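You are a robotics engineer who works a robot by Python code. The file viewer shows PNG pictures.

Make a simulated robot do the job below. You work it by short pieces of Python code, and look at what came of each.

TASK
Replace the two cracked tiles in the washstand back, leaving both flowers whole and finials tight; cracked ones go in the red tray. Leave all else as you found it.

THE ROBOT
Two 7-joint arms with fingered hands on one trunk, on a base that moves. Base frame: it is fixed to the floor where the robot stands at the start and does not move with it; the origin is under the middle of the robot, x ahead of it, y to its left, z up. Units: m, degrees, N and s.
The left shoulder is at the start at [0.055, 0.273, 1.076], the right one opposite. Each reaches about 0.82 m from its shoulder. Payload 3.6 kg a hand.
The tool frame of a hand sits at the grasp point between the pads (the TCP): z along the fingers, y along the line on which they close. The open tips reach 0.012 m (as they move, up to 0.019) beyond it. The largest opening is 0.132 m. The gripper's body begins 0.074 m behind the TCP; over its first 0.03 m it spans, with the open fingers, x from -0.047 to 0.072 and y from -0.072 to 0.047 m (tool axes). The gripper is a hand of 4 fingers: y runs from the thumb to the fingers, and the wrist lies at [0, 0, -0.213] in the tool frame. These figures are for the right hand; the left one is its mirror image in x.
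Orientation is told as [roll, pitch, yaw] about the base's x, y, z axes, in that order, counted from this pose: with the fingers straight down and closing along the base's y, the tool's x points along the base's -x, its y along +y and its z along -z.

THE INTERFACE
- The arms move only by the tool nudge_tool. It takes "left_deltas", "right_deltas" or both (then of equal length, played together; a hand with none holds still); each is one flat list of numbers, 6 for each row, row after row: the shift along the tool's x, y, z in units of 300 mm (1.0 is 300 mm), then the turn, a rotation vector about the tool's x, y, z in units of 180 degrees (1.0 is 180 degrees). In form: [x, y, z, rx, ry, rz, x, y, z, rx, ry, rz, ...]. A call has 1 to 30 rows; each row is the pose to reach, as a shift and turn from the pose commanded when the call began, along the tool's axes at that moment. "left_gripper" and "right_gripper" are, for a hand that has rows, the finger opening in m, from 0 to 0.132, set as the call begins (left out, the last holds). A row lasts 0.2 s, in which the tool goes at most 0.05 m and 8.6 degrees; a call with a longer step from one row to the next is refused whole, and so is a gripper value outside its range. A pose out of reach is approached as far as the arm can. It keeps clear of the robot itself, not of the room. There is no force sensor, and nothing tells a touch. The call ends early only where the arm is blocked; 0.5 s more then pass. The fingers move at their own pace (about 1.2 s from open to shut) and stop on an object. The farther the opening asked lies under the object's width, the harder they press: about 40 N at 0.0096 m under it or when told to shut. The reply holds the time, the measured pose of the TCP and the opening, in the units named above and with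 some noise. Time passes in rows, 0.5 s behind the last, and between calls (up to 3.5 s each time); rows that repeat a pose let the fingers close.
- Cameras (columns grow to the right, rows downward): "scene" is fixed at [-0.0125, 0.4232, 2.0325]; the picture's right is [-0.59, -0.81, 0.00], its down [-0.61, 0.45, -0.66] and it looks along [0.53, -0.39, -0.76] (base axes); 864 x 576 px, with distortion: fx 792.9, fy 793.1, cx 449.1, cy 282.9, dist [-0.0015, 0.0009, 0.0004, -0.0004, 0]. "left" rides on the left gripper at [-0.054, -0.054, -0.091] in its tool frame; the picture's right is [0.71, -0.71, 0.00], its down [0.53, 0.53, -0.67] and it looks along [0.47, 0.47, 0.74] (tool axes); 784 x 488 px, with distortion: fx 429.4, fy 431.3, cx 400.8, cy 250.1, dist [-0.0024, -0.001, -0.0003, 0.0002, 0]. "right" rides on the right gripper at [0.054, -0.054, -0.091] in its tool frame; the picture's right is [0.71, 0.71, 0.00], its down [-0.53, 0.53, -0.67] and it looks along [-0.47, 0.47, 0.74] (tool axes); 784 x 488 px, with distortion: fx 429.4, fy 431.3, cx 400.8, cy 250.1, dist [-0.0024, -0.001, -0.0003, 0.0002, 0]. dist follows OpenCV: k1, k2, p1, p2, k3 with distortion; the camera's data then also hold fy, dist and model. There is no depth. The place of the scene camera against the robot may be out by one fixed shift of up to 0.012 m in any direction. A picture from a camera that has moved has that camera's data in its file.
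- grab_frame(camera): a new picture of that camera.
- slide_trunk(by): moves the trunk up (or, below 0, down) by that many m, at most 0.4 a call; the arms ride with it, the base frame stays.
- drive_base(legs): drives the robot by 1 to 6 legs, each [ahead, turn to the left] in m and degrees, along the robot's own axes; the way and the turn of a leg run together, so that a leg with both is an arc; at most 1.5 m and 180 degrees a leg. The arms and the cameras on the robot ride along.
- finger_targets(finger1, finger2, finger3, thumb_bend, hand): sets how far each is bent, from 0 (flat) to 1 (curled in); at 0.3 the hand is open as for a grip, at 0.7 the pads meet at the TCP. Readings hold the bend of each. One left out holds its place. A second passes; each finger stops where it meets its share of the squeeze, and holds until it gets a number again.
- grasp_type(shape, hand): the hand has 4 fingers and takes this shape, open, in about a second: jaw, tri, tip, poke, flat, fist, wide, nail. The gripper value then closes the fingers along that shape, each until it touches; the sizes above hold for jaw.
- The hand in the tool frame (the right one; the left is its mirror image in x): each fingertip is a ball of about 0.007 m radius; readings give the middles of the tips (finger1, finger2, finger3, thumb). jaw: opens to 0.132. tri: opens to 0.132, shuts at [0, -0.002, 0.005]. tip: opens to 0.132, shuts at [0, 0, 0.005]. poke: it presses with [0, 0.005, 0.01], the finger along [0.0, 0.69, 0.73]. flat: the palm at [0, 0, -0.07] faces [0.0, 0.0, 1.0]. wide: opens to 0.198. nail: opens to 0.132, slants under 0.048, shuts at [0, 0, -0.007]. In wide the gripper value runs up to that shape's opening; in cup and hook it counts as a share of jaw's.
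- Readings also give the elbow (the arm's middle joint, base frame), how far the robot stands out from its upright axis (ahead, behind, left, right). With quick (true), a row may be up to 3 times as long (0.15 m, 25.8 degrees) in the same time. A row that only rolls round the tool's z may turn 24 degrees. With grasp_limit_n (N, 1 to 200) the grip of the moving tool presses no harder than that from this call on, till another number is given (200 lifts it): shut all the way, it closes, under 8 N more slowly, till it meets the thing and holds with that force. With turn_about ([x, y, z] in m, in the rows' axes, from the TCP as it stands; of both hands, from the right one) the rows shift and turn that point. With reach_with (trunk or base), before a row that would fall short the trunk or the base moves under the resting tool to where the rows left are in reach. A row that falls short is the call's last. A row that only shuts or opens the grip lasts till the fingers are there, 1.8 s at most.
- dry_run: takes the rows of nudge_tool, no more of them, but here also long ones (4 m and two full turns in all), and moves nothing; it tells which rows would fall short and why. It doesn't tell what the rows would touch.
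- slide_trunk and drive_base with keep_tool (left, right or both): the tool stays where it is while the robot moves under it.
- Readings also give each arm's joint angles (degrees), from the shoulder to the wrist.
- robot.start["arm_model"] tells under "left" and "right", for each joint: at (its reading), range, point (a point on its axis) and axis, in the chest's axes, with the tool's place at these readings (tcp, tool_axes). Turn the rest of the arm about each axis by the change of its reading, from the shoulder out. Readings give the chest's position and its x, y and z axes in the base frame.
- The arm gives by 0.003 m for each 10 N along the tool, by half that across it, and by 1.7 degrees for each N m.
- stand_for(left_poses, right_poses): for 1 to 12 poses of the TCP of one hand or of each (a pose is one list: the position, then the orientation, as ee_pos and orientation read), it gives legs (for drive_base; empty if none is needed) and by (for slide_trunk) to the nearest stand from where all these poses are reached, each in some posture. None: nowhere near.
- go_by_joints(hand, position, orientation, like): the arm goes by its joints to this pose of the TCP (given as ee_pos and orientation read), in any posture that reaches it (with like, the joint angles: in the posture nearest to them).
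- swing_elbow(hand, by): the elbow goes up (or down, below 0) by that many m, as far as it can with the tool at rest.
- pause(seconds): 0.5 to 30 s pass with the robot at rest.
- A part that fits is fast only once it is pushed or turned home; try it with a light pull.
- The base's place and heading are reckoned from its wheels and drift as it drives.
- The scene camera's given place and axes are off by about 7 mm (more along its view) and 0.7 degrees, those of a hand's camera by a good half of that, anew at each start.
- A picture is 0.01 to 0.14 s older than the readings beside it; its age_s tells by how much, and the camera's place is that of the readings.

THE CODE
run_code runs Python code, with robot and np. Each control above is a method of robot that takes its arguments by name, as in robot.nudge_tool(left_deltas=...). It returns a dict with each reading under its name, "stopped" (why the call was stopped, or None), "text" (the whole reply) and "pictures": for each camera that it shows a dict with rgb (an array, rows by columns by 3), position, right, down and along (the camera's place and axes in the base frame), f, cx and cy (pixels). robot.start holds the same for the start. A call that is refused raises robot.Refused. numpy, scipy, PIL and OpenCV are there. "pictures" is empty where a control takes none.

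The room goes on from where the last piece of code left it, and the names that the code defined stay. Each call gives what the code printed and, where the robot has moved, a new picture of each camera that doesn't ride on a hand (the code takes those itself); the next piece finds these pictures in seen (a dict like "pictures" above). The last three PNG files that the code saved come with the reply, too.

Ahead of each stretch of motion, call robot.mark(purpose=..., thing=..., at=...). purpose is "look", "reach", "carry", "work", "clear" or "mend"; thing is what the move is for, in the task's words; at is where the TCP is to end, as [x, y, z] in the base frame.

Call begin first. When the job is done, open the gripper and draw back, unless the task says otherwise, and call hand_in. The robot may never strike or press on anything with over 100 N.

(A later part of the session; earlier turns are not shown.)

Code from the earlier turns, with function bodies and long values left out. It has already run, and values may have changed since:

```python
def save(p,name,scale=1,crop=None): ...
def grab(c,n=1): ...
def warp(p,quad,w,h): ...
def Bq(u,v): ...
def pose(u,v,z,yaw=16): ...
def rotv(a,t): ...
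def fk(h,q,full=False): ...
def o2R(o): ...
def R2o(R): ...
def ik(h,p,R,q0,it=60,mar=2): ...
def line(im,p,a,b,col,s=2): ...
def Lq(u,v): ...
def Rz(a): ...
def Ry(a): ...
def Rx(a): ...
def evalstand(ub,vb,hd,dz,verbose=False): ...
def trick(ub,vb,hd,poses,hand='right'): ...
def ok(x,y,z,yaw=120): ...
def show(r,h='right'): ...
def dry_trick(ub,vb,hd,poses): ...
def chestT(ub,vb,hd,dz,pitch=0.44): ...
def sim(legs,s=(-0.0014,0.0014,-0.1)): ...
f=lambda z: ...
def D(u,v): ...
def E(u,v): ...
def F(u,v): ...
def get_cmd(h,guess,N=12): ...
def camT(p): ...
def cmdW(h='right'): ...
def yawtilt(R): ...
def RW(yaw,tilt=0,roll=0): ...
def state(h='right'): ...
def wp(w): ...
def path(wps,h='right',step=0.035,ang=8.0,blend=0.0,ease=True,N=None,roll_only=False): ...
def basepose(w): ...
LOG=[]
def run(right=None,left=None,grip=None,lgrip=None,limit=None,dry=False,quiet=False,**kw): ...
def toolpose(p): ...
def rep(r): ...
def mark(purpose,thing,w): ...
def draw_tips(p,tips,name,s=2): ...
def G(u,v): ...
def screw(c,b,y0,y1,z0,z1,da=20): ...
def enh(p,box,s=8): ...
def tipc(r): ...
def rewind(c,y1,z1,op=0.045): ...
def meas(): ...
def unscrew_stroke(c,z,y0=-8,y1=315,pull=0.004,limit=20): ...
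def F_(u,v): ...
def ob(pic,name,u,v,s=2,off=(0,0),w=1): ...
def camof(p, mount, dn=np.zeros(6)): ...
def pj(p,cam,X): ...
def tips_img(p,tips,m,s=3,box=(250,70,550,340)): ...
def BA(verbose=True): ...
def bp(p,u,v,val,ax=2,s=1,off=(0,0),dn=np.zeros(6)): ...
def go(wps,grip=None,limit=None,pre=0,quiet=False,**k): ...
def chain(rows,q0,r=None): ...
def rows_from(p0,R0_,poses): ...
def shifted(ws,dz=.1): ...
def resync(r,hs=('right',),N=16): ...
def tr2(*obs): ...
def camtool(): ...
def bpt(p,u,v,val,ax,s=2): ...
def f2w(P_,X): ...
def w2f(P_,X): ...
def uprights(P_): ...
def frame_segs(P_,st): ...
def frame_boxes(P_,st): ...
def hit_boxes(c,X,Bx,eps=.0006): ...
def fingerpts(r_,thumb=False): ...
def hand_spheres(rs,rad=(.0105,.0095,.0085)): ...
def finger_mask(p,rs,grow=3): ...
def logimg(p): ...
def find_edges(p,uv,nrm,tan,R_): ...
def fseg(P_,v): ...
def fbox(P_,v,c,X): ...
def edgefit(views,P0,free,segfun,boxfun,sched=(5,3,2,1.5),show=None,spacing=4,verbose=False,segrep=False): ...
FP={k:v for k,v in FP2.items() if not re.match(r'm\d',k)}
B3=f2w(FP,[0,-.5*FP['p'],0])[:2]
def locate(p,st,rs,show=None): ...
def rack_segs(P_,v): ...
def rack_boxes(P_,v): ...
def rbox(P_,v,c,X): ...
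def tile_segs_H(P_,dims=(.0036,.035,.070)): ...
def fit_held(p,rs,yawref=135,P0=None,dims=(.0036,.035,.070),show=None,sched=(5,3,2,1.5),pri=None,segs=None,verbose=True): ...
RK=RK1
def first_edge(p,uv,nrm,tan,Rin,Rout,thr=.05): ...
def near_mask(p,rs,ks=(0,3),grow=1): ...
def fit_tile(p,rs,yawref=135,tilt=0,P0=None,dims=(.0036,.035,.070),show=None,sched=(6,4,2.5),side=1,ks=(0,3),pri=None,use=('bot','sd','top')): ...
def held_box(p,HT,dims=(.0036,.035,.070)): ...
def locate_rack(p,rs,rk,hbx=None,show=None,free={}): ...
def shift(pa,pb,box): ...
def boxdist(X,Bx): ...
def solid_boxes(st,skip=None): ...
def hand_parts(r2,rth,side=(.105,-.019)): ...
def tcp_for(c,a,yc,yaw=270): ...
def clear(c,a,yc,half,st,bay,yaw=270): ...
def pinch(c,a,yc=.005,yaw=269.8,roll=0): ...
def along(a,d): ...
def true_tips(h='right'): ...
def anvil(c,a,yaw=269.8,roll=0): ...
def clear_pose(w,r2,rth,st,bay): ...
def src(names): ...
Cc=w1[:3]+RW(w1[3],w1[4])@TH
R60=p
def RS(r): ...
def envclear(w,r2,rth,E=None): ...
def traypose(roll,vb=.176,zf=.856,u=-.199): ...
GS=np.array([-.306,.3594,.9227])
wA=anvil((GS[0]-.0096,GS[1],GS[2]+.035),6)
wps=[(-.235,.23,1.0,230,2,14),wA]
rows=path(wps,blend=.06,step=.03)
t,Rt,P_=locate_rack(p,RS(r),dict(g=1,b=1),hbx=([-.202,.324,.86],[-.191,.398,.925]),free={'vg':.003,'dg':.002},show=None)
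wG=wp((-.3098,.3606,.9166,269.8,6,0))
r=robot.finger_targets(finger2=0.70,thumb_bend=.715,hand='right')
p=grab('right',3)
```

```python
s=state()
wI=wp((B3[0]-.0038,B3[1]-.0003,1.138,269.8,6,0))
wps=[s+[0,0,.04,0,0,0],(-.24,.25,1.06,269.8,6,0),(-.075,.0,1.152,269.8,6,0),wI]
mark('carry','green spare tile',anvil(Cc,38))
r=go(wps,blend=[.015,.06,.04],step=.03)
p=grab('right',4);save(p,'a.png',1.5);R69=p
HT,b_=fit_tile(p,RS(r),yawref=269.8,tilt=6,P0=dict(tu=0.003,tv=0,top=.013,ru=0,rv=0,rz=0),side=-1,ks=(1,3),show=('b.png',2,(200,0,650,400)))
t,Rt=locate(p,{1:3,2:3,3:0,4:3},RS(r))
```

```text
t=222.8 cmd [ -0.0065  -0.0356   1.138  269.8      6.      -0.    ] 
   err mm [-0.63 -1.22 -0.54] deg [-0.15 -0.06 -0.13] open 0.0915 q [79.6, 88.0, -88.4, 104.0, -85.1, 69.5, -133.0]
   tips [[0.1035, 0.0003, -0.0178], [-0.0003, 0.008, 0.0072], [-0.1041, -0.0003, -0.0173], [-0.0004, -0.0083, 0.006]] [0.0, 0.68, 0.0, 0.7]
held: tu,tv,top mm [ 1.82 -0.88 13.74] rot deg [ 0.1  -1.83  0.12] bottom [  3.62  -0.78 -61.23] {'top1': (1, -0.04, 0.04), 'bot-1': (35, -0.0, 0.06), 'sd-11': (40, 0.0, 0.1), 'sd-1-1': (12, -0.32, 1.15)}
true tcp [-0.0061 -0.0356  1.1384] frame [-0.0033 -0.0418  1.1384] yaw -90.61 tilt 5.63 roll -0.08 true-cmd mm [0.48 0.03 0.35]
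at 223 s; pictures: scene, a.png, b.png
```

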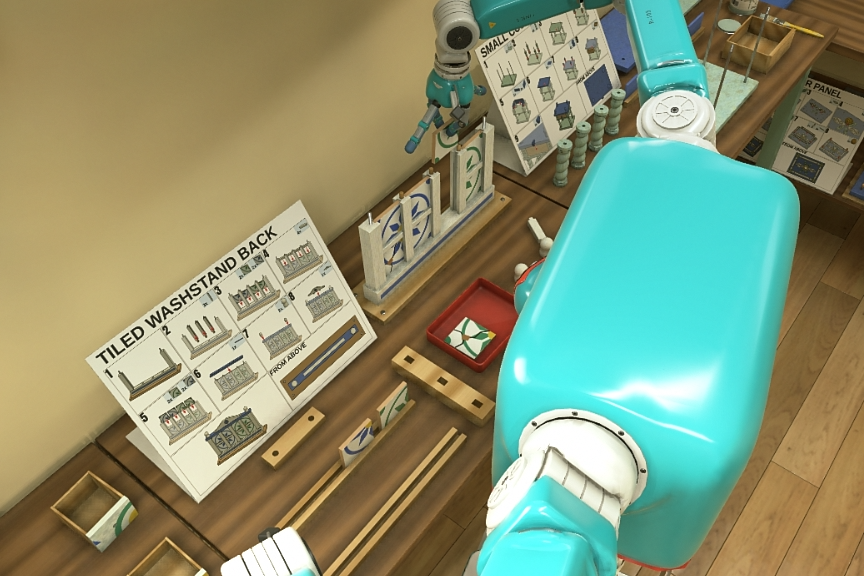

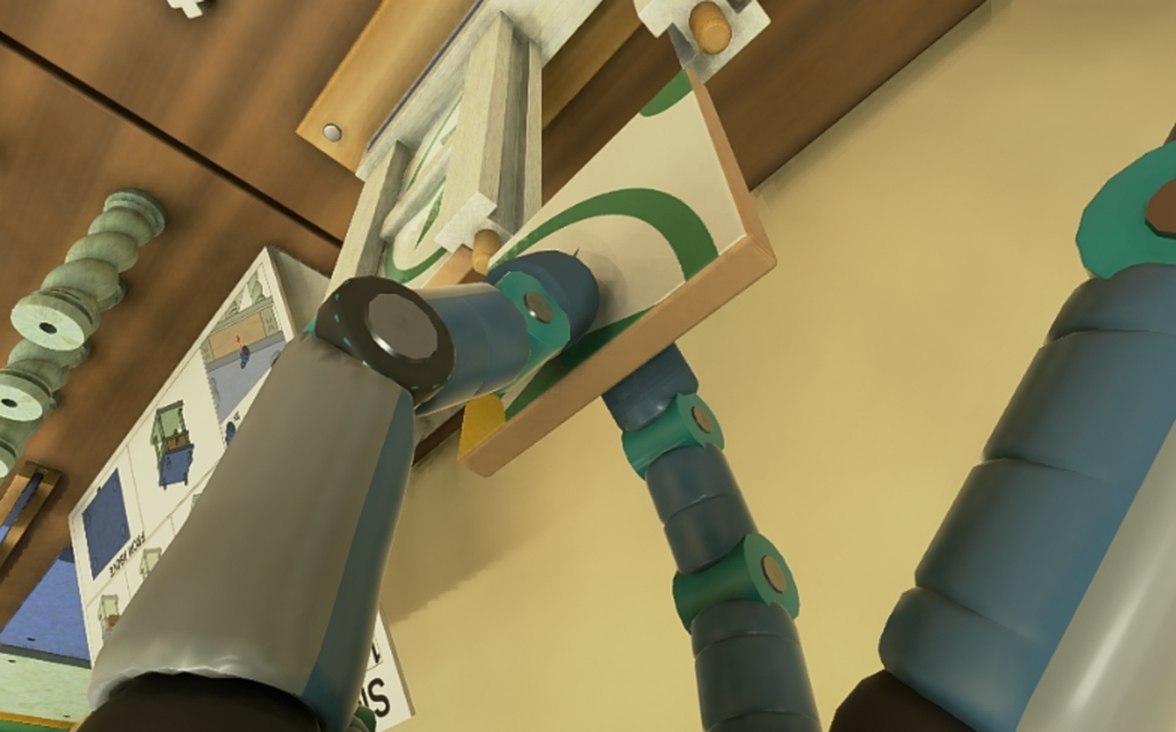

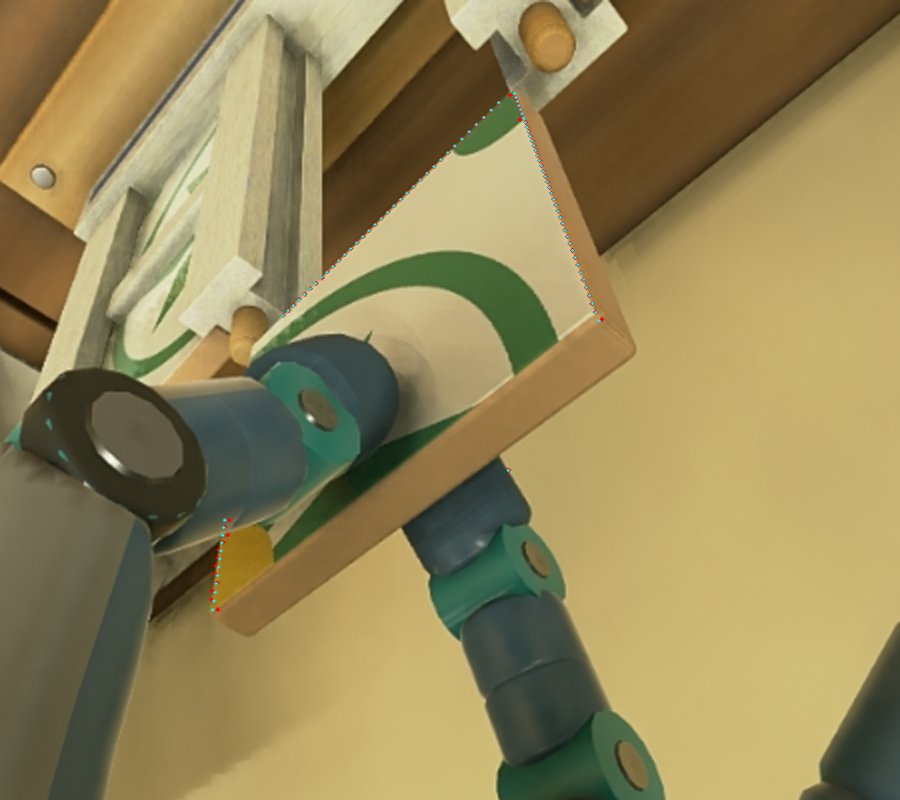

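```python
for i_ in range(2):
    HT,b_=fit_tile(p,RS(r),yawref=269.8,tilt=6,P0=dict(HT,tu=0.001,top=.012),side=-1,ks=(1,3),show=('b.png',2,(200,0,650,400)),sched=(9,6,4,2.5))
def tile_world(t,Rt,HT,tilt,yaw=269.8):
    Rh=RW(yaw,tilt);_,T=tile_segs_H(HT,(.0036,.035,.070))
    return np.array([w2f(FP,t+Rt@Rh.T@T(0,b__*.035,HT['top']-c_*.07)) for c_ in(0,1) for b__ in(-1,1)])
print(tile_world(t,Rt,HT,6).round(4))
```

```text
held: tu,tv,top mm [ 1.26 -0.67 10.76] rot deg [-0.49 -3.5   0.15] bottom [  4.88  -1.17 -64.13] {'top1': (30, -1.09, 1.09), 'top-1': (31, 0.69, 0.69), 'bot-1': (36, -0.05, 0.12), 'sd-11': (40, 0.01, 0.09), 'sd-1-1': (12, 0.39, 0.73)}
held: tu,tv,top mm [ 1.25 -0.66 10.78] rot deg [-0.49 -3.5   0.16] bottom [  4.87  -1.16 -64.11] {'top1': (30, -1.11, 1.11), 'top-1': (31, 0.71, 0.71), 'bot-1': (36, -0.05, 0.12), 'sd-11': (40, 0.01, 0.09), 'sd-1-1': (12, 0.39, 0.73)}
[[-0.0028 -0.0774  1.1444]
 [-0.0026 -0.0074  1.1438]
 [ 0.001  -0.0781  1.0745]
 [ 0.0012 -0.0081  1.0739]]
at 223 s; pictures: b.png
```

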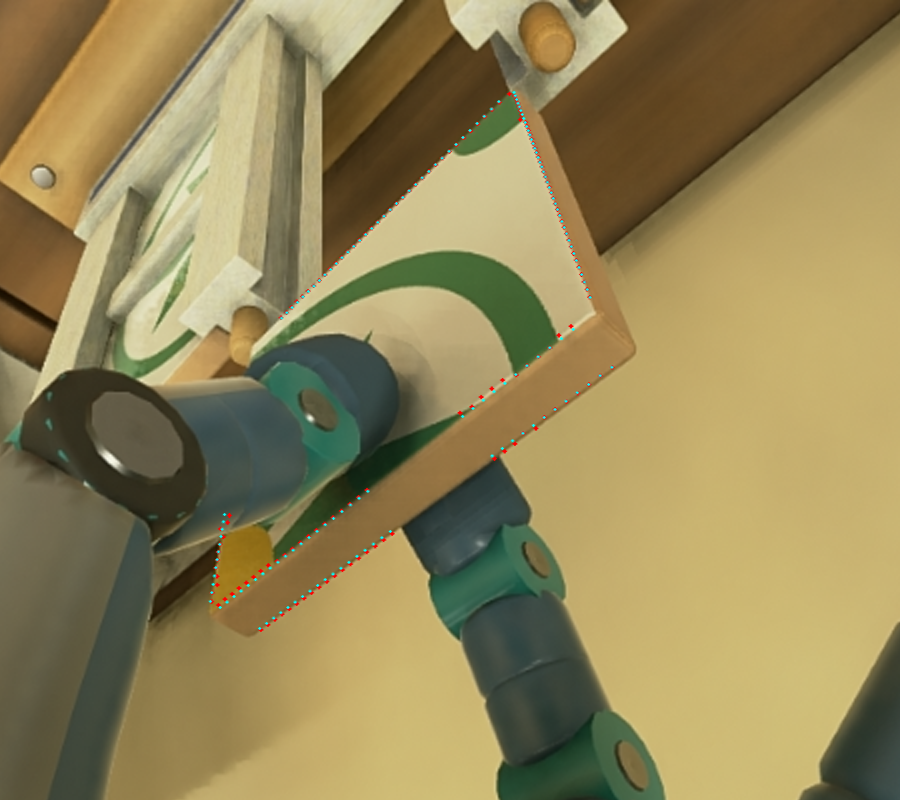

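```python
r=go([(-.0045,-.0343,1.125,270.0,3,0)],step=.007)
p=grab('right',4);save(p,'a.png',4,(300,0,560,220));R70=p
t,Rt=locate(p,{1:3,2:3,3:0,4:3},RS(r))
HT1,b_=fit_tile(p,RS(r),yawref=269.8,tilt=3,P0=dict(HT,rv=0,tu=.001),side=-1,ks=(1,3),sched=(6,4,2.5))
print(tile_world(t,Rt,HT1,3).round(4))
HT2,b_=fit_tile(p,RS(r),yawref=269.8,tilt=3,P0=dict(HT1),side=-1,ks=(1,3),sched=(6,4,2.5),use=('bot','sd'))
print(tile_world(t,Rt,HT2,3).round(4))
```

```text
t=224.0 cmd [ -0.0045  -0.0343   1.125  270.       3.      -0.    ] 
   err mm [ 0.61 -1.69 -0.91] deg [0.08 0.13 0.09] open 0.0915 q [79.1, 85.3, -90.4, 100.3, -83.1, 69.2, -135.6]
   tips [[0.1035, 0.0003, -0.0178], [-0.0003, 0.008, 0.0072], [-0.1041, -0.0003, -0.0173], [-0.0004, -0.0083, 0.006]] [0.0, 0.68, 0.0, 0.7]
true tcp [-0.0032 -0.0354  1.1242] frame [-0.0004 -0.0416  1.1242] yaw -90.13 tilt 2.85 roll 0.11 true-cmd mm [ 1.32 -1.06 -0.76]
held: tu,tv,top mm [ 1.19 -0.73 10.36] rot deg [-0.15 -0.49  0.18] bottom [  1.7   -0.89 -64.63] {'top1': (30, -1.22, 1.22), 'top-1': (31, 0.64, 0.64), 'bot-1': (36, -0.09, 0.15), 'sd-11': (40, -0.0, 0.1), 'sd-1-1': (11, 0.86, 0.86)}
[[ 0.0009 -0.0773  1.1296]
 [ 0.0004 -0.0073  1.1296]
 [ 0.0013 -0.0773  1.0596]
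 [ 0.0009 -0.0073  1.0596]]
held: tu,tv,top mm [ 1.73 -0.98  9.56] rot deg [-0.13 -0.21 -0.02] bottom [  1.96  -1.11 -65.44] {'bot-1': (36, -0.02, 0.07), 'sd-11': (40, -0.02, 0.16), 'sd-1-1': (10, 0.03, 0.14)}
[[ 0.0014 -0.0775  1.1288]
 [ 0.0012 -0.0075  1.1288]
 [ 0.0015 -0.0776  1.0588]
 [ 0.0012 -0.0076  1.0588]]
at 224 s; pictures: scene, a.png
```

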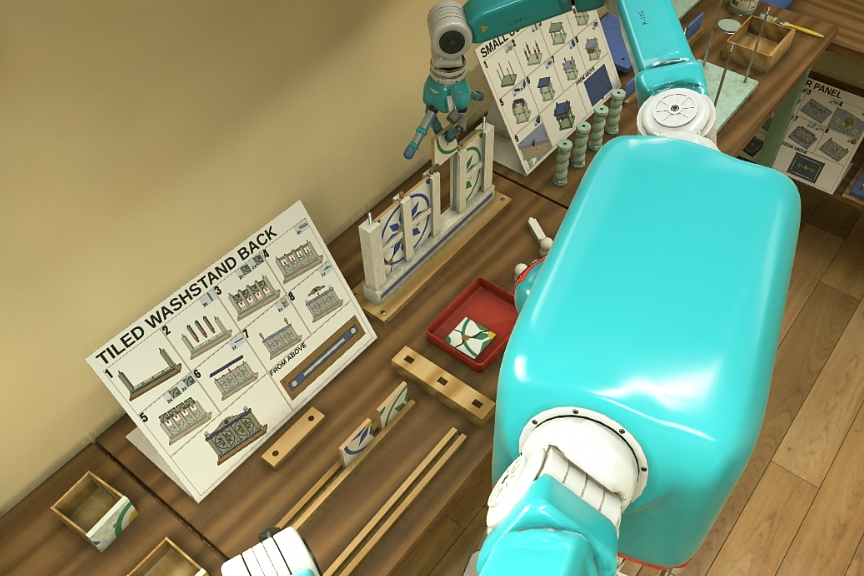

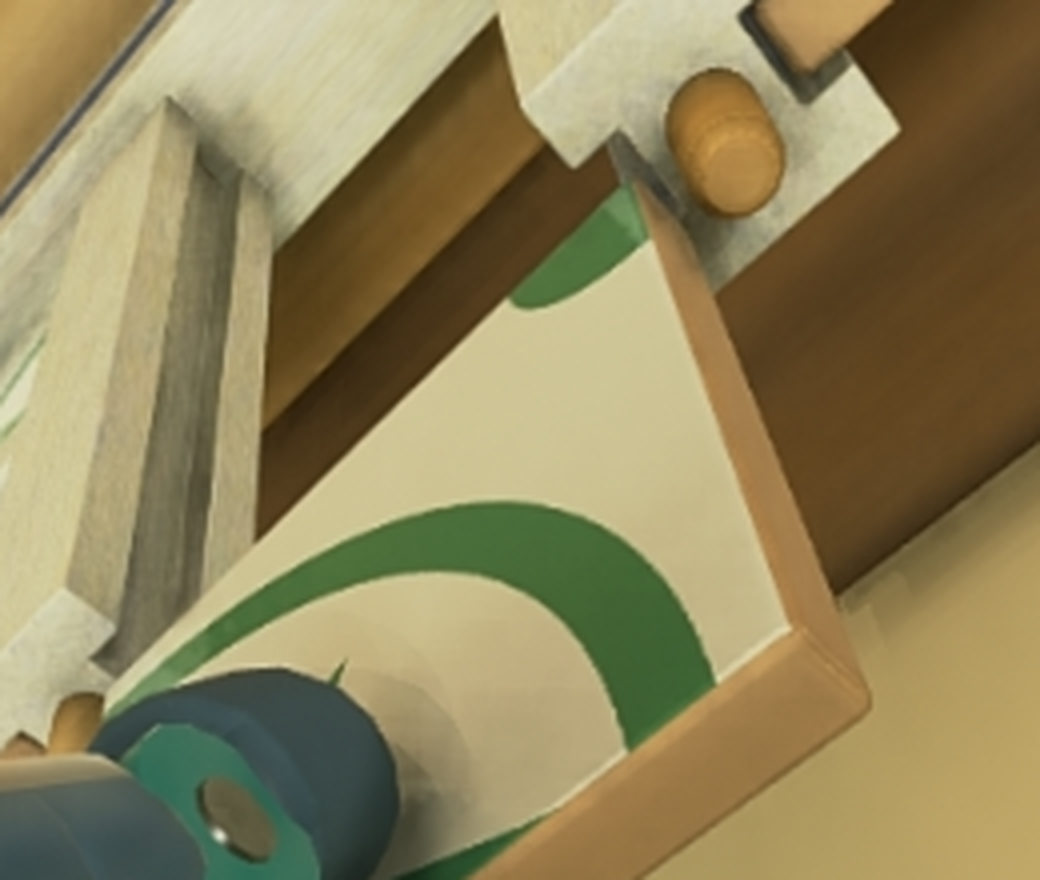

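```python
r=run([state()+[-.0011,.0011,-.0007,0,0,0]])
def chk(tilt,st,P0,r,crop=(300,0,560,220),fn='a.png',yaw=269.8):
    p=grab('right',4);save(p,fn,4,crop)
    t,Rt=locate(p,st,RS(r))
    H_,b_=fit_tile(p,RS(r),yawref=yaw,tilt=tilt,P0=P0,side=-1,ks=(1,3),sched=(6,4,2.5))
    X=tile_world(t,Rt,H_,tilt,yaw);print(X.round(4),'bottom centre',X[2:].mean(0).round(4));return p,H_,X
R71,HT1,X=chk(3,{1:3,2:3,3:0,4:3},HT1,r)
```

```text
t=224.5 cmd [ -0.0056  -0.0332   1.1243 270.       3.      -0.    ] 
   err mm [-1.02 -1.71 -1.55] deg [-0.01  0.19 -0.01] open 0.0915 q [79.0, 85.3, -90.4, 100.7, -83.3, 69.0, -135.1]
   tips [[0.1035, 0.0003, -0.0178], [-0.0003, 0.008, 0.0072], [-0.1041, -0.0003, -0.0173], [-0.0004, -0.0083, 0.006]] [0.0, 0.68, 0.0, 0.7]
true tcp [-0.0047 -0.0336  1.1232] frame [-0.002  -0.0398  1.1232] yaw -90.21 tilt 2.96 roll 0.07 true-cmd mm [ 0.87 -0.36 -1.14]
held: tu,tv,top mm [ 1.32 -0.77 10.18] rot deg [-0.15 -0.45  0.2 ] bottom [  1.79  -0.93 -64.82] {'top1': (30, -1.12, 1.12), 'top-1': (31, 0.8, 0.8), 'bot-1': (36, -0.08, 0.19), 'sd-11': (40, 0.01, 0.14), 'sd-1-1': (11, 0.53, 0.64)}
[[-0.0006 -0.0755  1.1284]
 [-0.0009 -0.0055  1.1283]
 [-0.0001 -0.0756  1.0584]
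 [-0.0004 -0.0056  1.0583]] bottom centre [-0.0003 -0.0406  1.0583]
at 225 s; pictures: scene, a.png
```

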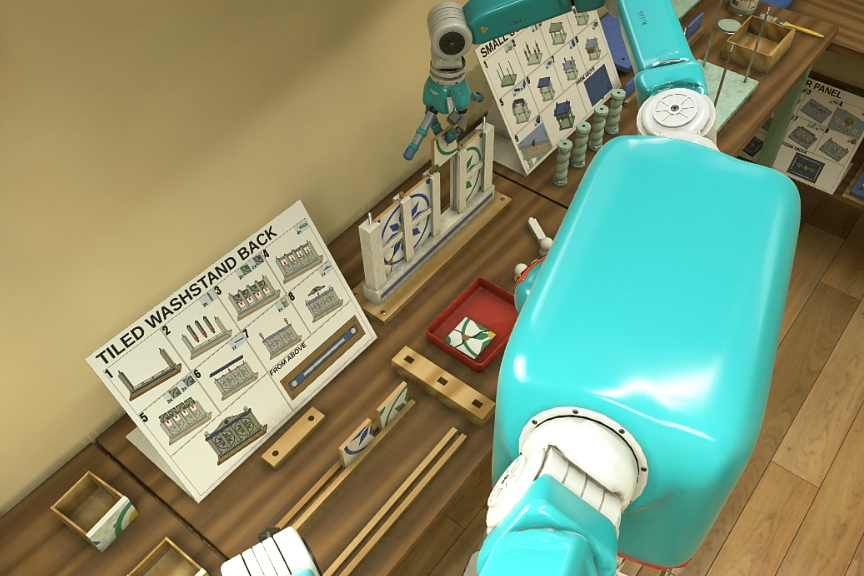

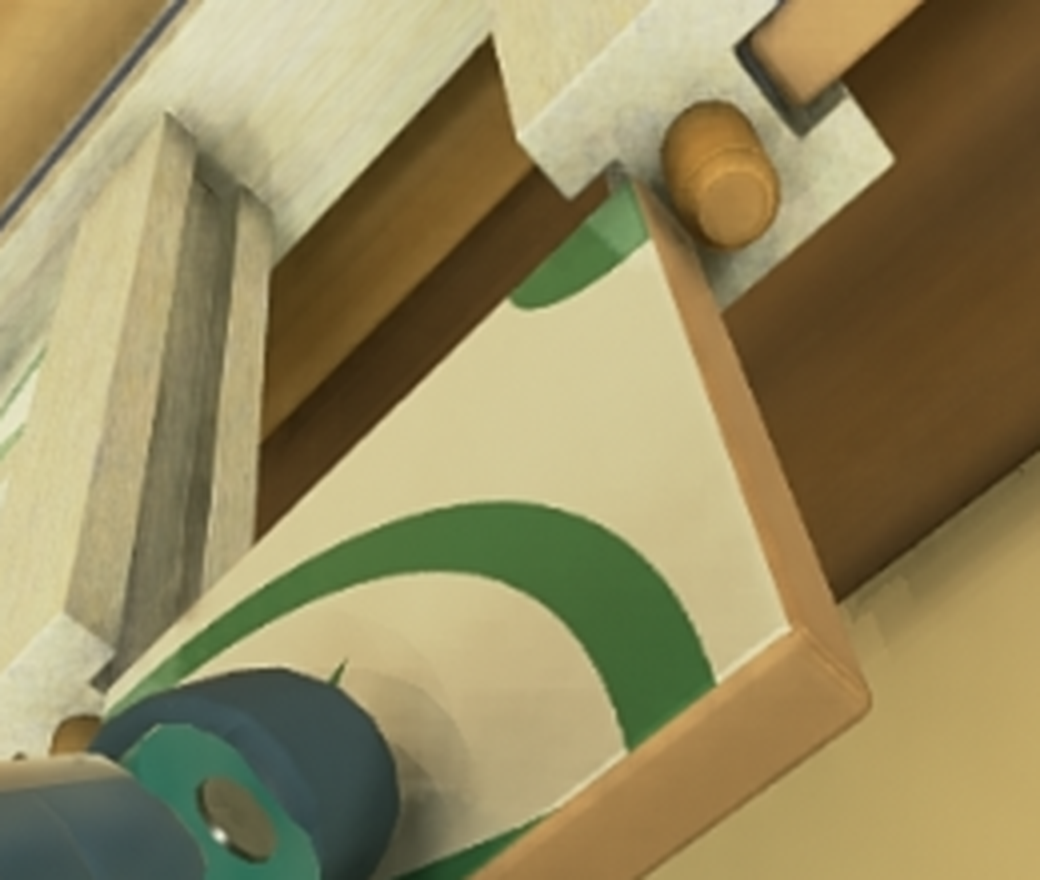

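```python
r=run([state()+[.0002,-.0007,-.0008,0,0,0]])
R72,HT1,X=chk(3,{1:3,2:3,3:0,4:3},HT1,r)
```

```text
t=224.8 cmd [ -0.0054  -0.0339   1.1235 270.       3.      -0.    ] 
   err mm [-1.14 -1.13 -0.85] deg [ 0.    0.19 -0.01] open 0.0915 q [79.0, 85.3, -90.4, 100.7, -83.3, 69.0, -135.1]
   tips [[0.1035, 0.0003, -0.0178], [-0.0003, 0.008, 0.0072], [-0.1041, -0.0003, -0.0173], [-0.0004, -0.0083, 0.006]] [0.0, 0.68, 0.0, 0.7]
true tcp [-0.0047 -0.0338  1.123 ] frame [-0.0019 -0.04    1.123 ] yaw -90.21 tilt 2.96 roll 0.08 true-cmd mm [ 0.73  0.12 -0.45]
held: tu,tv,top mm [ 1.16 -0.71 10.45] rot deg [-0.2  -0.52  0.2 ] bottom [  1.69  -0.92 -64.55] {'top1': (30, -1.11, 1.11), 'top-1': (31, 0.74, 0.74), 'bot-1': (36, -0.09, 0.17), 'sd-11': (40, 0.01, 0.1), 'sd-1-1': (11, 0.87, 0.87)}
[[-0.0007 -0.0757  1.1286]
 [-0.0011 -0.0057  1.1284]
 [-0.0001 -0.0758  1.0586]
 [-0.0005 -0.0058  1.0584]] bottom centre [-0.0003 -0.0408  1.0585]
at 225 s; pictures: scene, a.png
```

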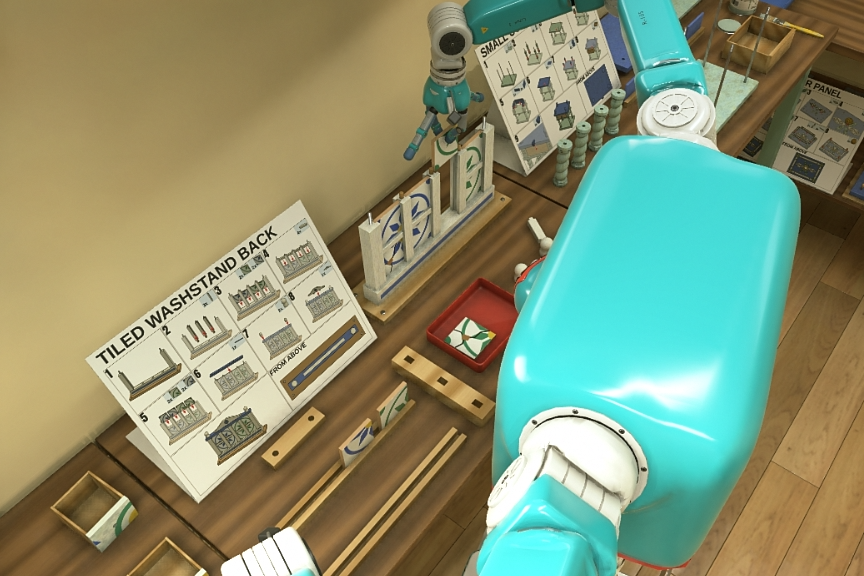

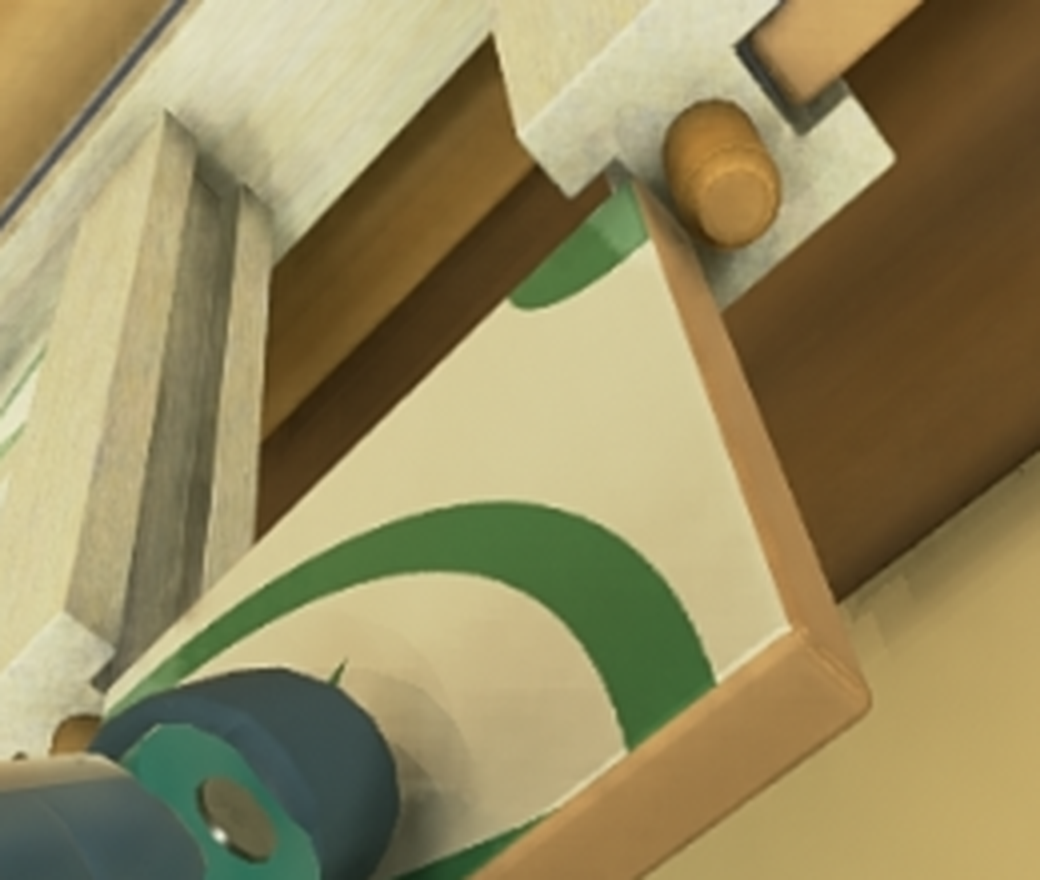

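```python
R72,HT1,X=chk(3,{1:3,2:3,3:0,4:3},HT1,r)
```

```text
true tcp [-0.0047 -0.0338  1.123 ] frame [-0.0019 -0.04    1.123 ] yaw -90.21 tilt 2.96 roll 0.08 true-cmd mm [ 0.73  0.12 -0.46]
held: tu,tv,top mm [ 1.19 -0.73 10.39] rot deg [-0.19 -0.5   0.21] bottom [  1.71  -0.93 -64.61] {'top1': (30, -1.12, 1.12), 'top-1': (31, 0.75, 0.75), 'bot-1': (36, -0.09, 0.18), 'sd-11': (40, 0.0, 0.11), 'sd-1-1': (11, 0.77, 0.77)}
[[-0.0006 -0.0757  1.1285]
 [-0.001  -0.0057  1.1284]
 [-0.0001 -0.0758  1.0585]
 [-0.0005 -0.0058  1.0584]] bottom centre [-0.0003 -0.0408  1.0584]
at 225 s; pictures: a.png
```

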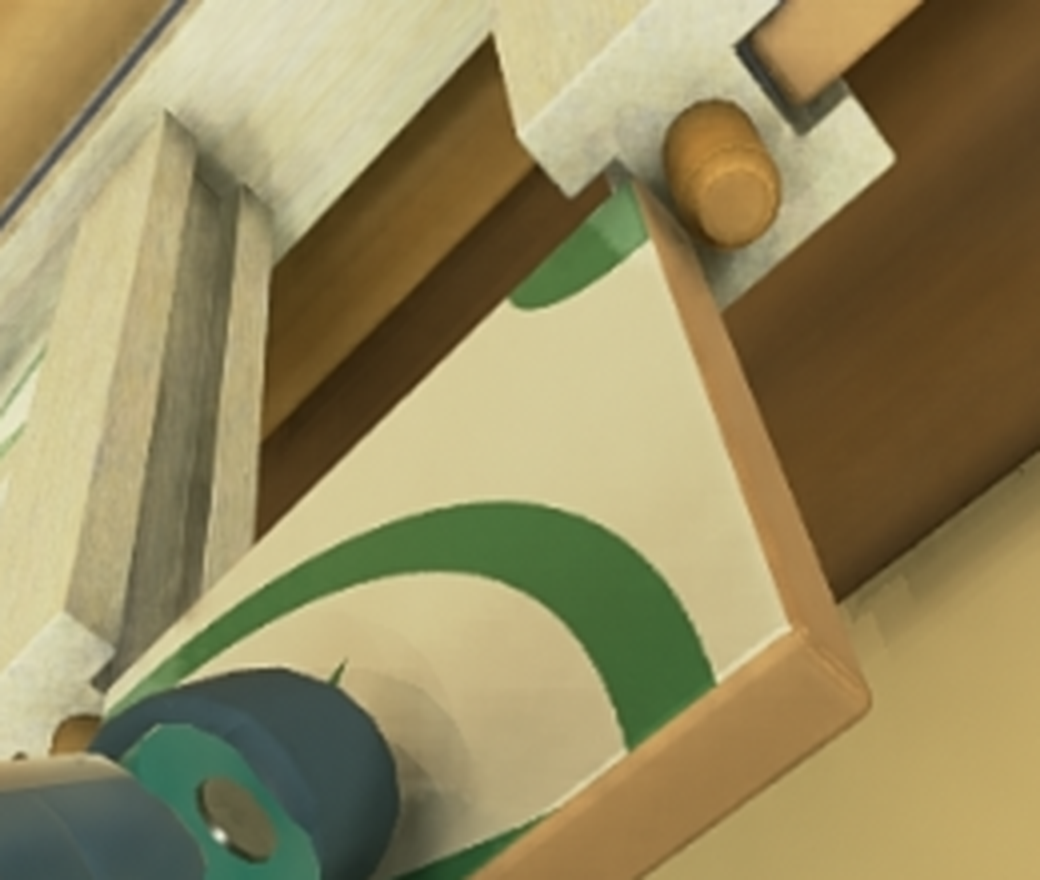

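```python
s=state();s[1]=-.0344;s[0]=-.0052
r=run([s,s+[0,0,-.0005,0,0,0],s+[0,0,-.002,0,0,0],s+[0,0,-.004,0,0,0],s+[0,0,-.0065,0,0,0]])
R73,HT2,X=chk(3,{1:3,2:3,3:0,4:3},HT1,r)
```

```text
t=226.1 cmd [ -0.0052  -0.0344   1.117  270.       3.      -0.    ] 
   err mm [-0.33  0.25 -2.02] deg [0.04 0.11 0.2 ] open 0.0915 q [78.2, 84.8, -90.6, 100.2, -83.7, 68.1, -135.2]
   tips [[0.1035, 0.0003, -0.0178], [-0.0003, 0.008, 0.0072], [-0.1041, -0.0003, -0.0173], [-0.0004, -0.0083, 0.006]] [0.0, 0.68, 0.0, 0.7]
true tcp [-0.0037 -0.0346  1.1155] frame [-0.001  -0.0409  1.1155] yaw -90.14 tilt 2.90 roll 0.20 true-cmd mm [ 1.5  -0.25 -1.53]
held: tu,tv,top mm [ 1.14 -0.7  10.45] rot deg [-0.43 -0.49  0.28] bottom [  1.65  -1.14 -64.54] {'top1': (30, -1.12, 1.12), 'top-1': (31, 0.67, 0.67), 'bot-1': (36, -0.1, 0.17), 'sd-11': (40, 0.02, 0.06), 'sd-1-1': (12, 0.75, 0.75)}
[[ 0.0004 -0.0765  1.1211]
 [-0.0002 -0.0065  1.1208]
 [ 0.0009 -0.0768  1.0511]
 [ 0.0003 -0.0068  1.0508]] bottom centre [ 0.0006 -0.0418  1.0509]
at 226 s; pictures: scene, a.png
```

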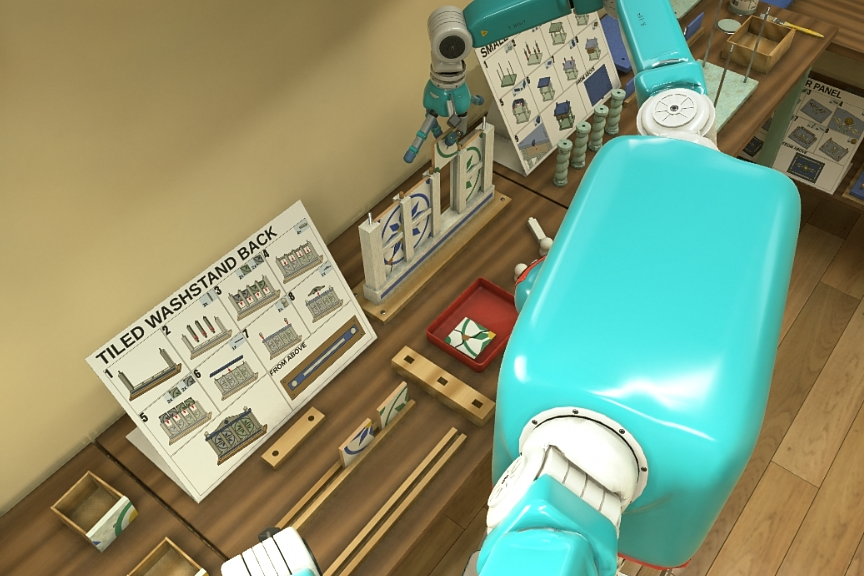

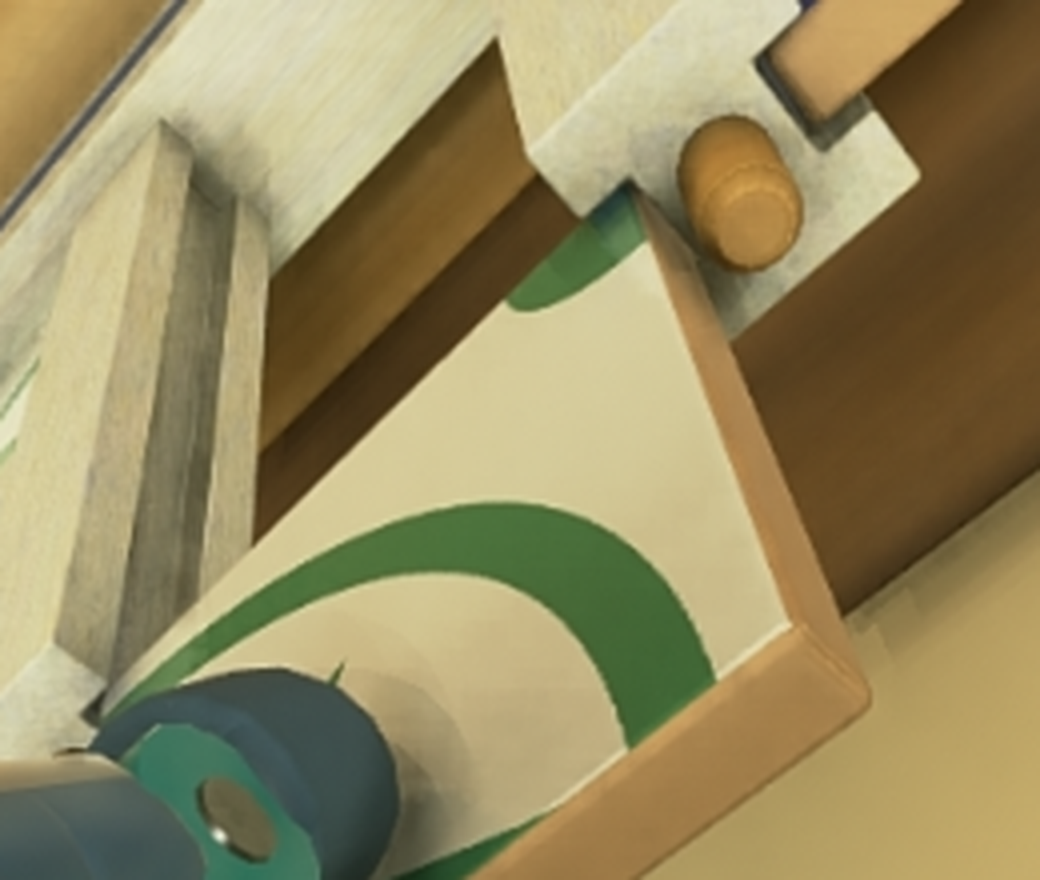

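```python
Cd=Cc+[0,.0012,0]
wps=[anvil(Cd+[du,0,dz],a) for dz,a,du in [(.14,5,.002),(.122,12,.0015),(.10,19,.001),(.07,22,.0005),(.055,24,.0005)]]
mark('work','green spare tile',anvil(Cd,38))
r=go(wps,step=.012,ang=3)
p=grab('right',3);save(p,'a.png',1.5);R74=p
t,Rt=locate(p,{1:3,2:3,3:0,4:3},RS(r))
for k_ in (1,3): print(k_,w2f(FP,t+Rt@np.array(r['right_fingertips'][k_])))
HT3,b_=fit_tile(p,RS(r),yawref=269.8,tilt=24,P0=dict(tu=0.005,tv=-.0007,top=.013,ru=0,rv=0,rz=0),side=-1,ks=(1,3),sched=(9,6,4,2.5),use=('top','bot'),show=('b.png',2,(200,0,650,400)))
print(tile_world(t,Rt,HT3,24).round(4))
```

```text
t=228.9 cmd [ -0.0089  -0.0347   1.0155 269.8     24.       0.    ] 
   err mm [ 0.68  0.35 -1.86] deg [ 0.05 -0.16 -0.09] open 0.0908 q [62.7, 84.2, -93.6, 112.2, -127.3, 46.1, -103.3]
   tips [[0.1035, 0.0003, -0.0178], [-0.0003, 0.0114, 0.0075], [-0.1041, -0.0003, -0.0173], [0.0002, -0.0057, 0.0034]] [0.0, 0.66, 0.0, 0.69]
true tcp [-0.0079 -0.0347  1.0132] frame [-0.0052 -0.0409  1.0132] yaw -90.18 tilt 23.84 roll -0.10 true-cmd mm [ 0.94  0.03 -2.29]
1 [ 0.0083 -0.0413  1.0109]
3 [-0.009  -0.0407  1.0078]
held: tu,tv,top mm [ 2.02 -0.55 15.97] rot deg [-0.12 -3.85 -0.33] bottom [  5.64  -0.67 -58.91] {'top1': (26, -0.12, 0.12), 'top-1': (27, 0.14, 0.42), 'bot-1': (38, -0.07, 0.1)}
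[[-0.0043 -0.0764  1.0242]
 [-0.0041 -0.0064  1.024 ]
 [ 0.0002 -0.0767  0.9544]
 [ 0.0004 -0.0067  0.9541]]
at 229 s; pictures: scene, a.png, b.png
```

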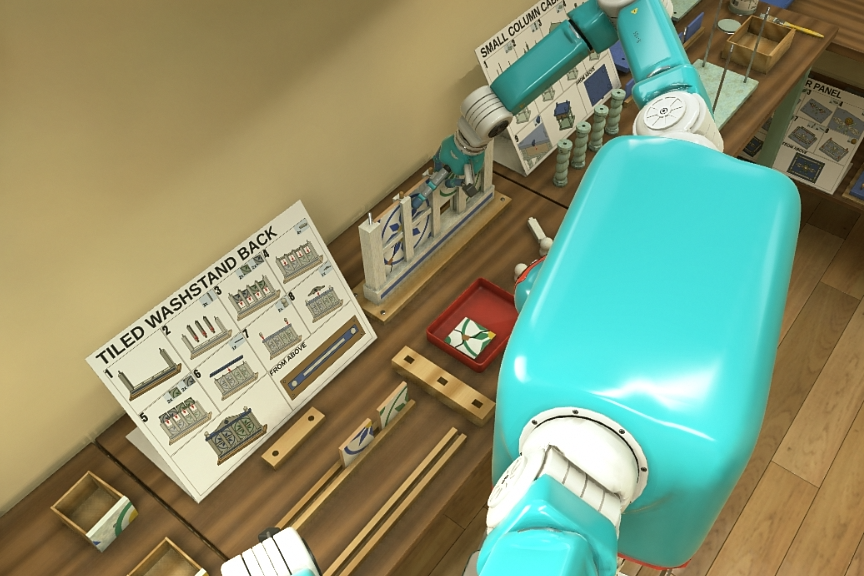

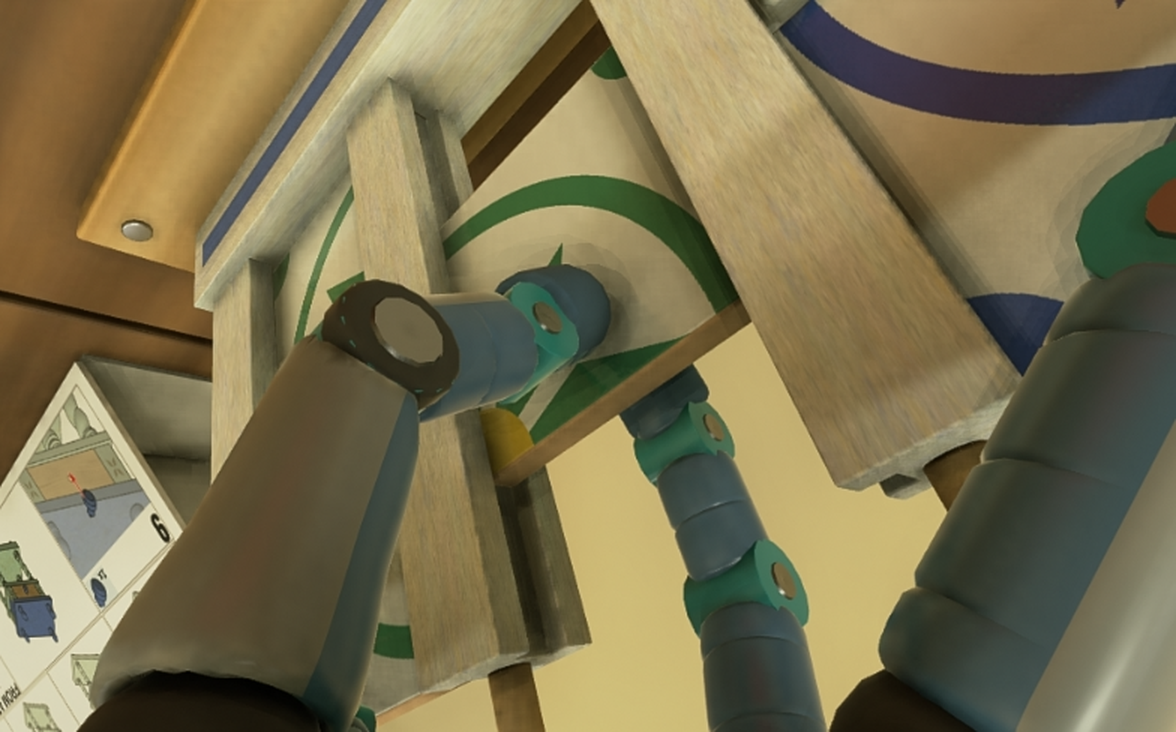

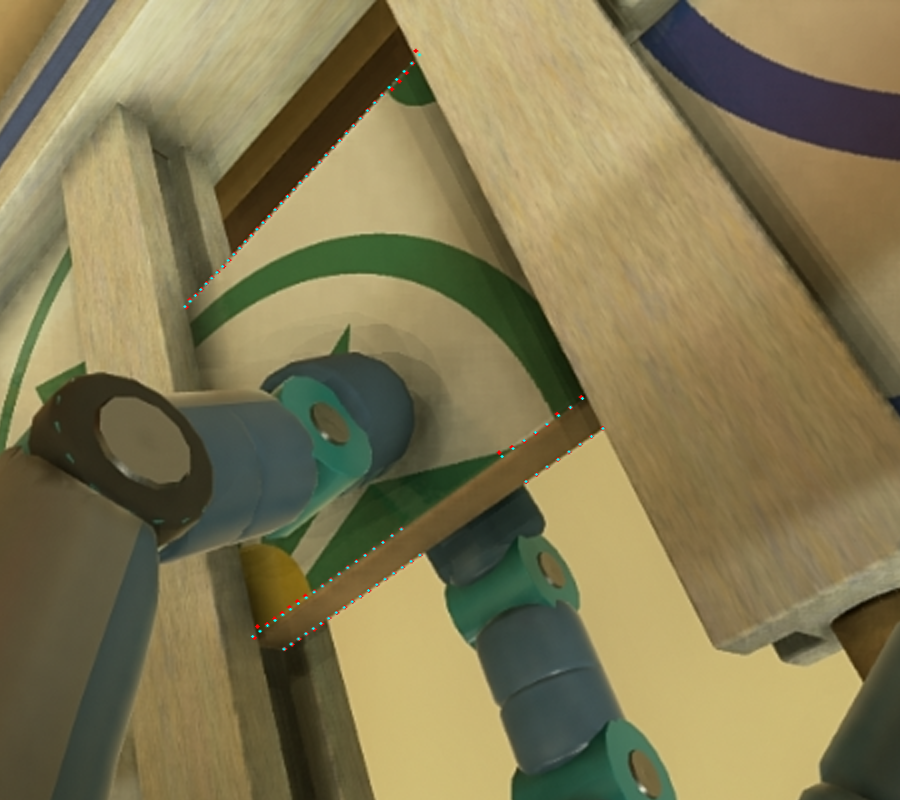

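```python
wps=[anvil(Cd+[du,0,dz],a) for dz,a,du in [(.04,30,.0003),(.025,35,0),(.012,37,0),(.002,37.5,0)]]
r=go(wps,step=.008,ang=3)
p=grab('right',3);save(p,'a.png',1.5);R75=p
t,Rt=locate(p,{1:3,2:3,3:1,4:3},RS(r))
for k_ in (1,3): print(k_,w2f(FP,t+Rt@np.array(r['right_fingertips'][k_])))
def topedge(p,t,Rt,tilt,top=.016):
    H_,b_=fit_tile(p,RS(r),yawref=269.8,tilt=tilt,P0=dict(tu=0.006,tv=-.0007,top=top,ru=0,rv=0,rz=0),side=-1,ks=(1,3),sched=(9,6,4,2.5),use=('top',),pri=[.0002,.001,.01,.01,.002,.005])
    print(tile_world(t,Rt,H_,tilt).round(4)[:2])
topedge(p,t,Rt,37.5)
t0,Rt0=locate(R60,{1:3,2:3,3:1,4:3},RS(r));topedge(R60,t0,Rt0,38)
```

```text
t=231.0 cmd [ -0.0106  -0.0347   0.963  269.8     37.5     -0.    ] 
   err mm [-0.42 -0.25 -0.34] deg [0.15 0.11 0.1 ] open 0.0908 q [48.7, 79.9, -90.8, 113.0, -164.0, 46.2, -77.7]
   tips [[0.1035, 0.0003, -0.0178], [0.0003, 0.0121, 0.0066], [-0.1041, -0.0003, -0.0173], [-0.0002, -0.0079, 0.005]] [0.0, 0.66, 0.0, 0.69]
true tcp [-0.0107 -0.0352  0.9631] frame [-0.008  -0.0414  0.9631] yaw -90.01 tilt 37.39 roll 0.32 true-cmd mm [-0.1  -0.42  0.1 ]
1 [ 0.0056 -0.0411  0.9652]
3 [-0.0112 -0.0416  0.9543]
held: tu,tv,top mm [ 6.01 -0.7  14.33] rot deg [ 2.27  0.03 -0.16] bottom [  5.99   1.51 -60.62] {'top1': (16, 0.9, 1.11), 'top-1': (12, -0.52, 0.67)}
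[[-0.0018 -0.0776  0.9709]
 [-0.0021 -0.0077  0.9739]]
true tcp [-0.0098 -0.0357  0.9602] frame [-0.0071 -0.0419  0.9602] yaw -90.12 tilt 37.76 roll 0.04 true-cmd mm [ 0.82 -0.93 -2.84]
held: tu,tv,top mm [ 5.94 -0.7  14.36] rot deg [-0.12 -0.12  0.  ] bottom [  6.06  -0.82 -60.64] {'top1': (25, -2.44, 2.44), 'top-1': (28, 0.63, 0.63)}
[[-0.001  -0.0776  0.9696]
 [-0.0012 -0.0076  0.9694]]
at 231 s; pictures: scene, a.png
```

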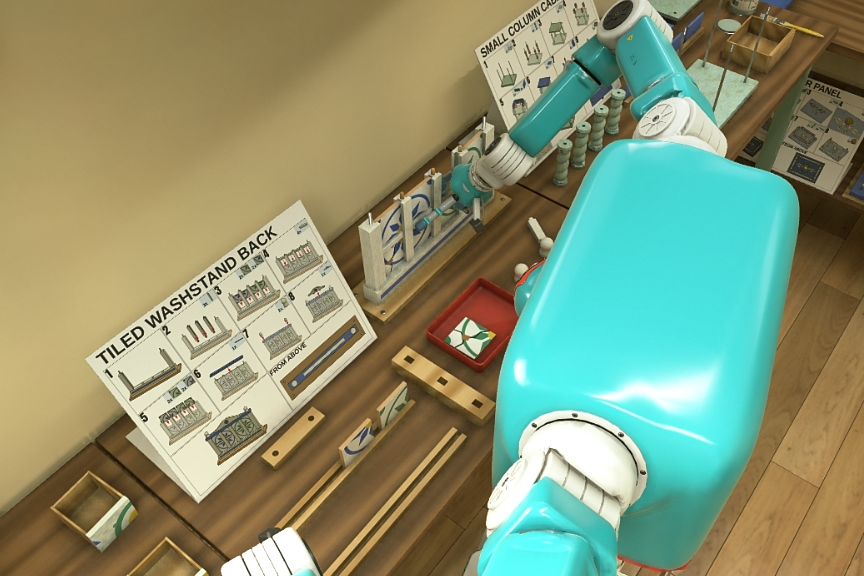

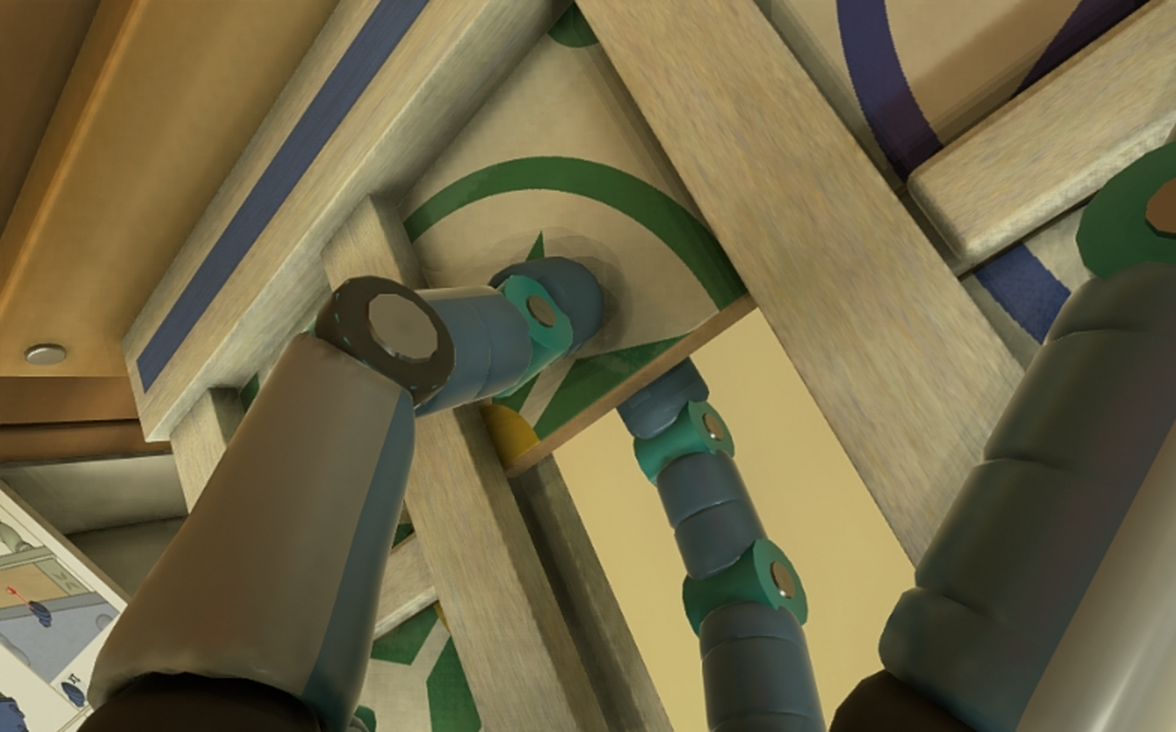

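```python
def ray_true(p,t,Rt,x,y):
    c,M=camtool();xx=(x-p['cx'])/p['f'];yy=(y-p['cy'])/p['fy'];k=p['dist'];r2=xx*xx+yy*yy;f=1+k[0]*r2+k[1]*r2*r2
    return w2f(FP,t+Rt@c),w2f(FP,t+Rt@(c+M@np.array([xx/f,yy/f,1])))-w2f(FP,t+Rt@c)
def backedge(p,t,Rt,cols,y0,y1,u=.0036):
    g=p['rgb'].astype(float).sum(2);out=[]
    for x in cols:
        d=np.diff(g[y0:y1,x]);i=int(np.argmax(d));y=y0+i+.5+.5*(d[i-1]-d[i+1])/(d[i-1]-2*d[i]+d[i+1])
        c,dd=ray_true(p,t,Rt,x,y);out.append((c+dd*(u-c[0])/dd[0])[1:])
    return np.array(out).round(4)
for p_,t_,R_ in((R60,t0,Rt0),(R75,t,Rt)):
    print(backedge(p_,t_,R_,[385,395,405],270,310).tolist(),backedge(p_,t_,R_,[478,488,498],198,236).tolist())
```

```text
[[-0.0606, 0.97], [-0.0563, 0.97], [-0.0521, 0.9699]] [[-0.0253, 0.9698], [-0.022, 0.9698], [-0.0188, 0.9698]]
[[-0.0595, 0.9708], [-0.0552, 0.9708], [-0.0511, 0.9708]] [[-0.0241, 0.9708], [-0.0208, 0.9708], [-0.0175, 0.9708]]
at 231 s; pictures: none, as the robot has not moved
```

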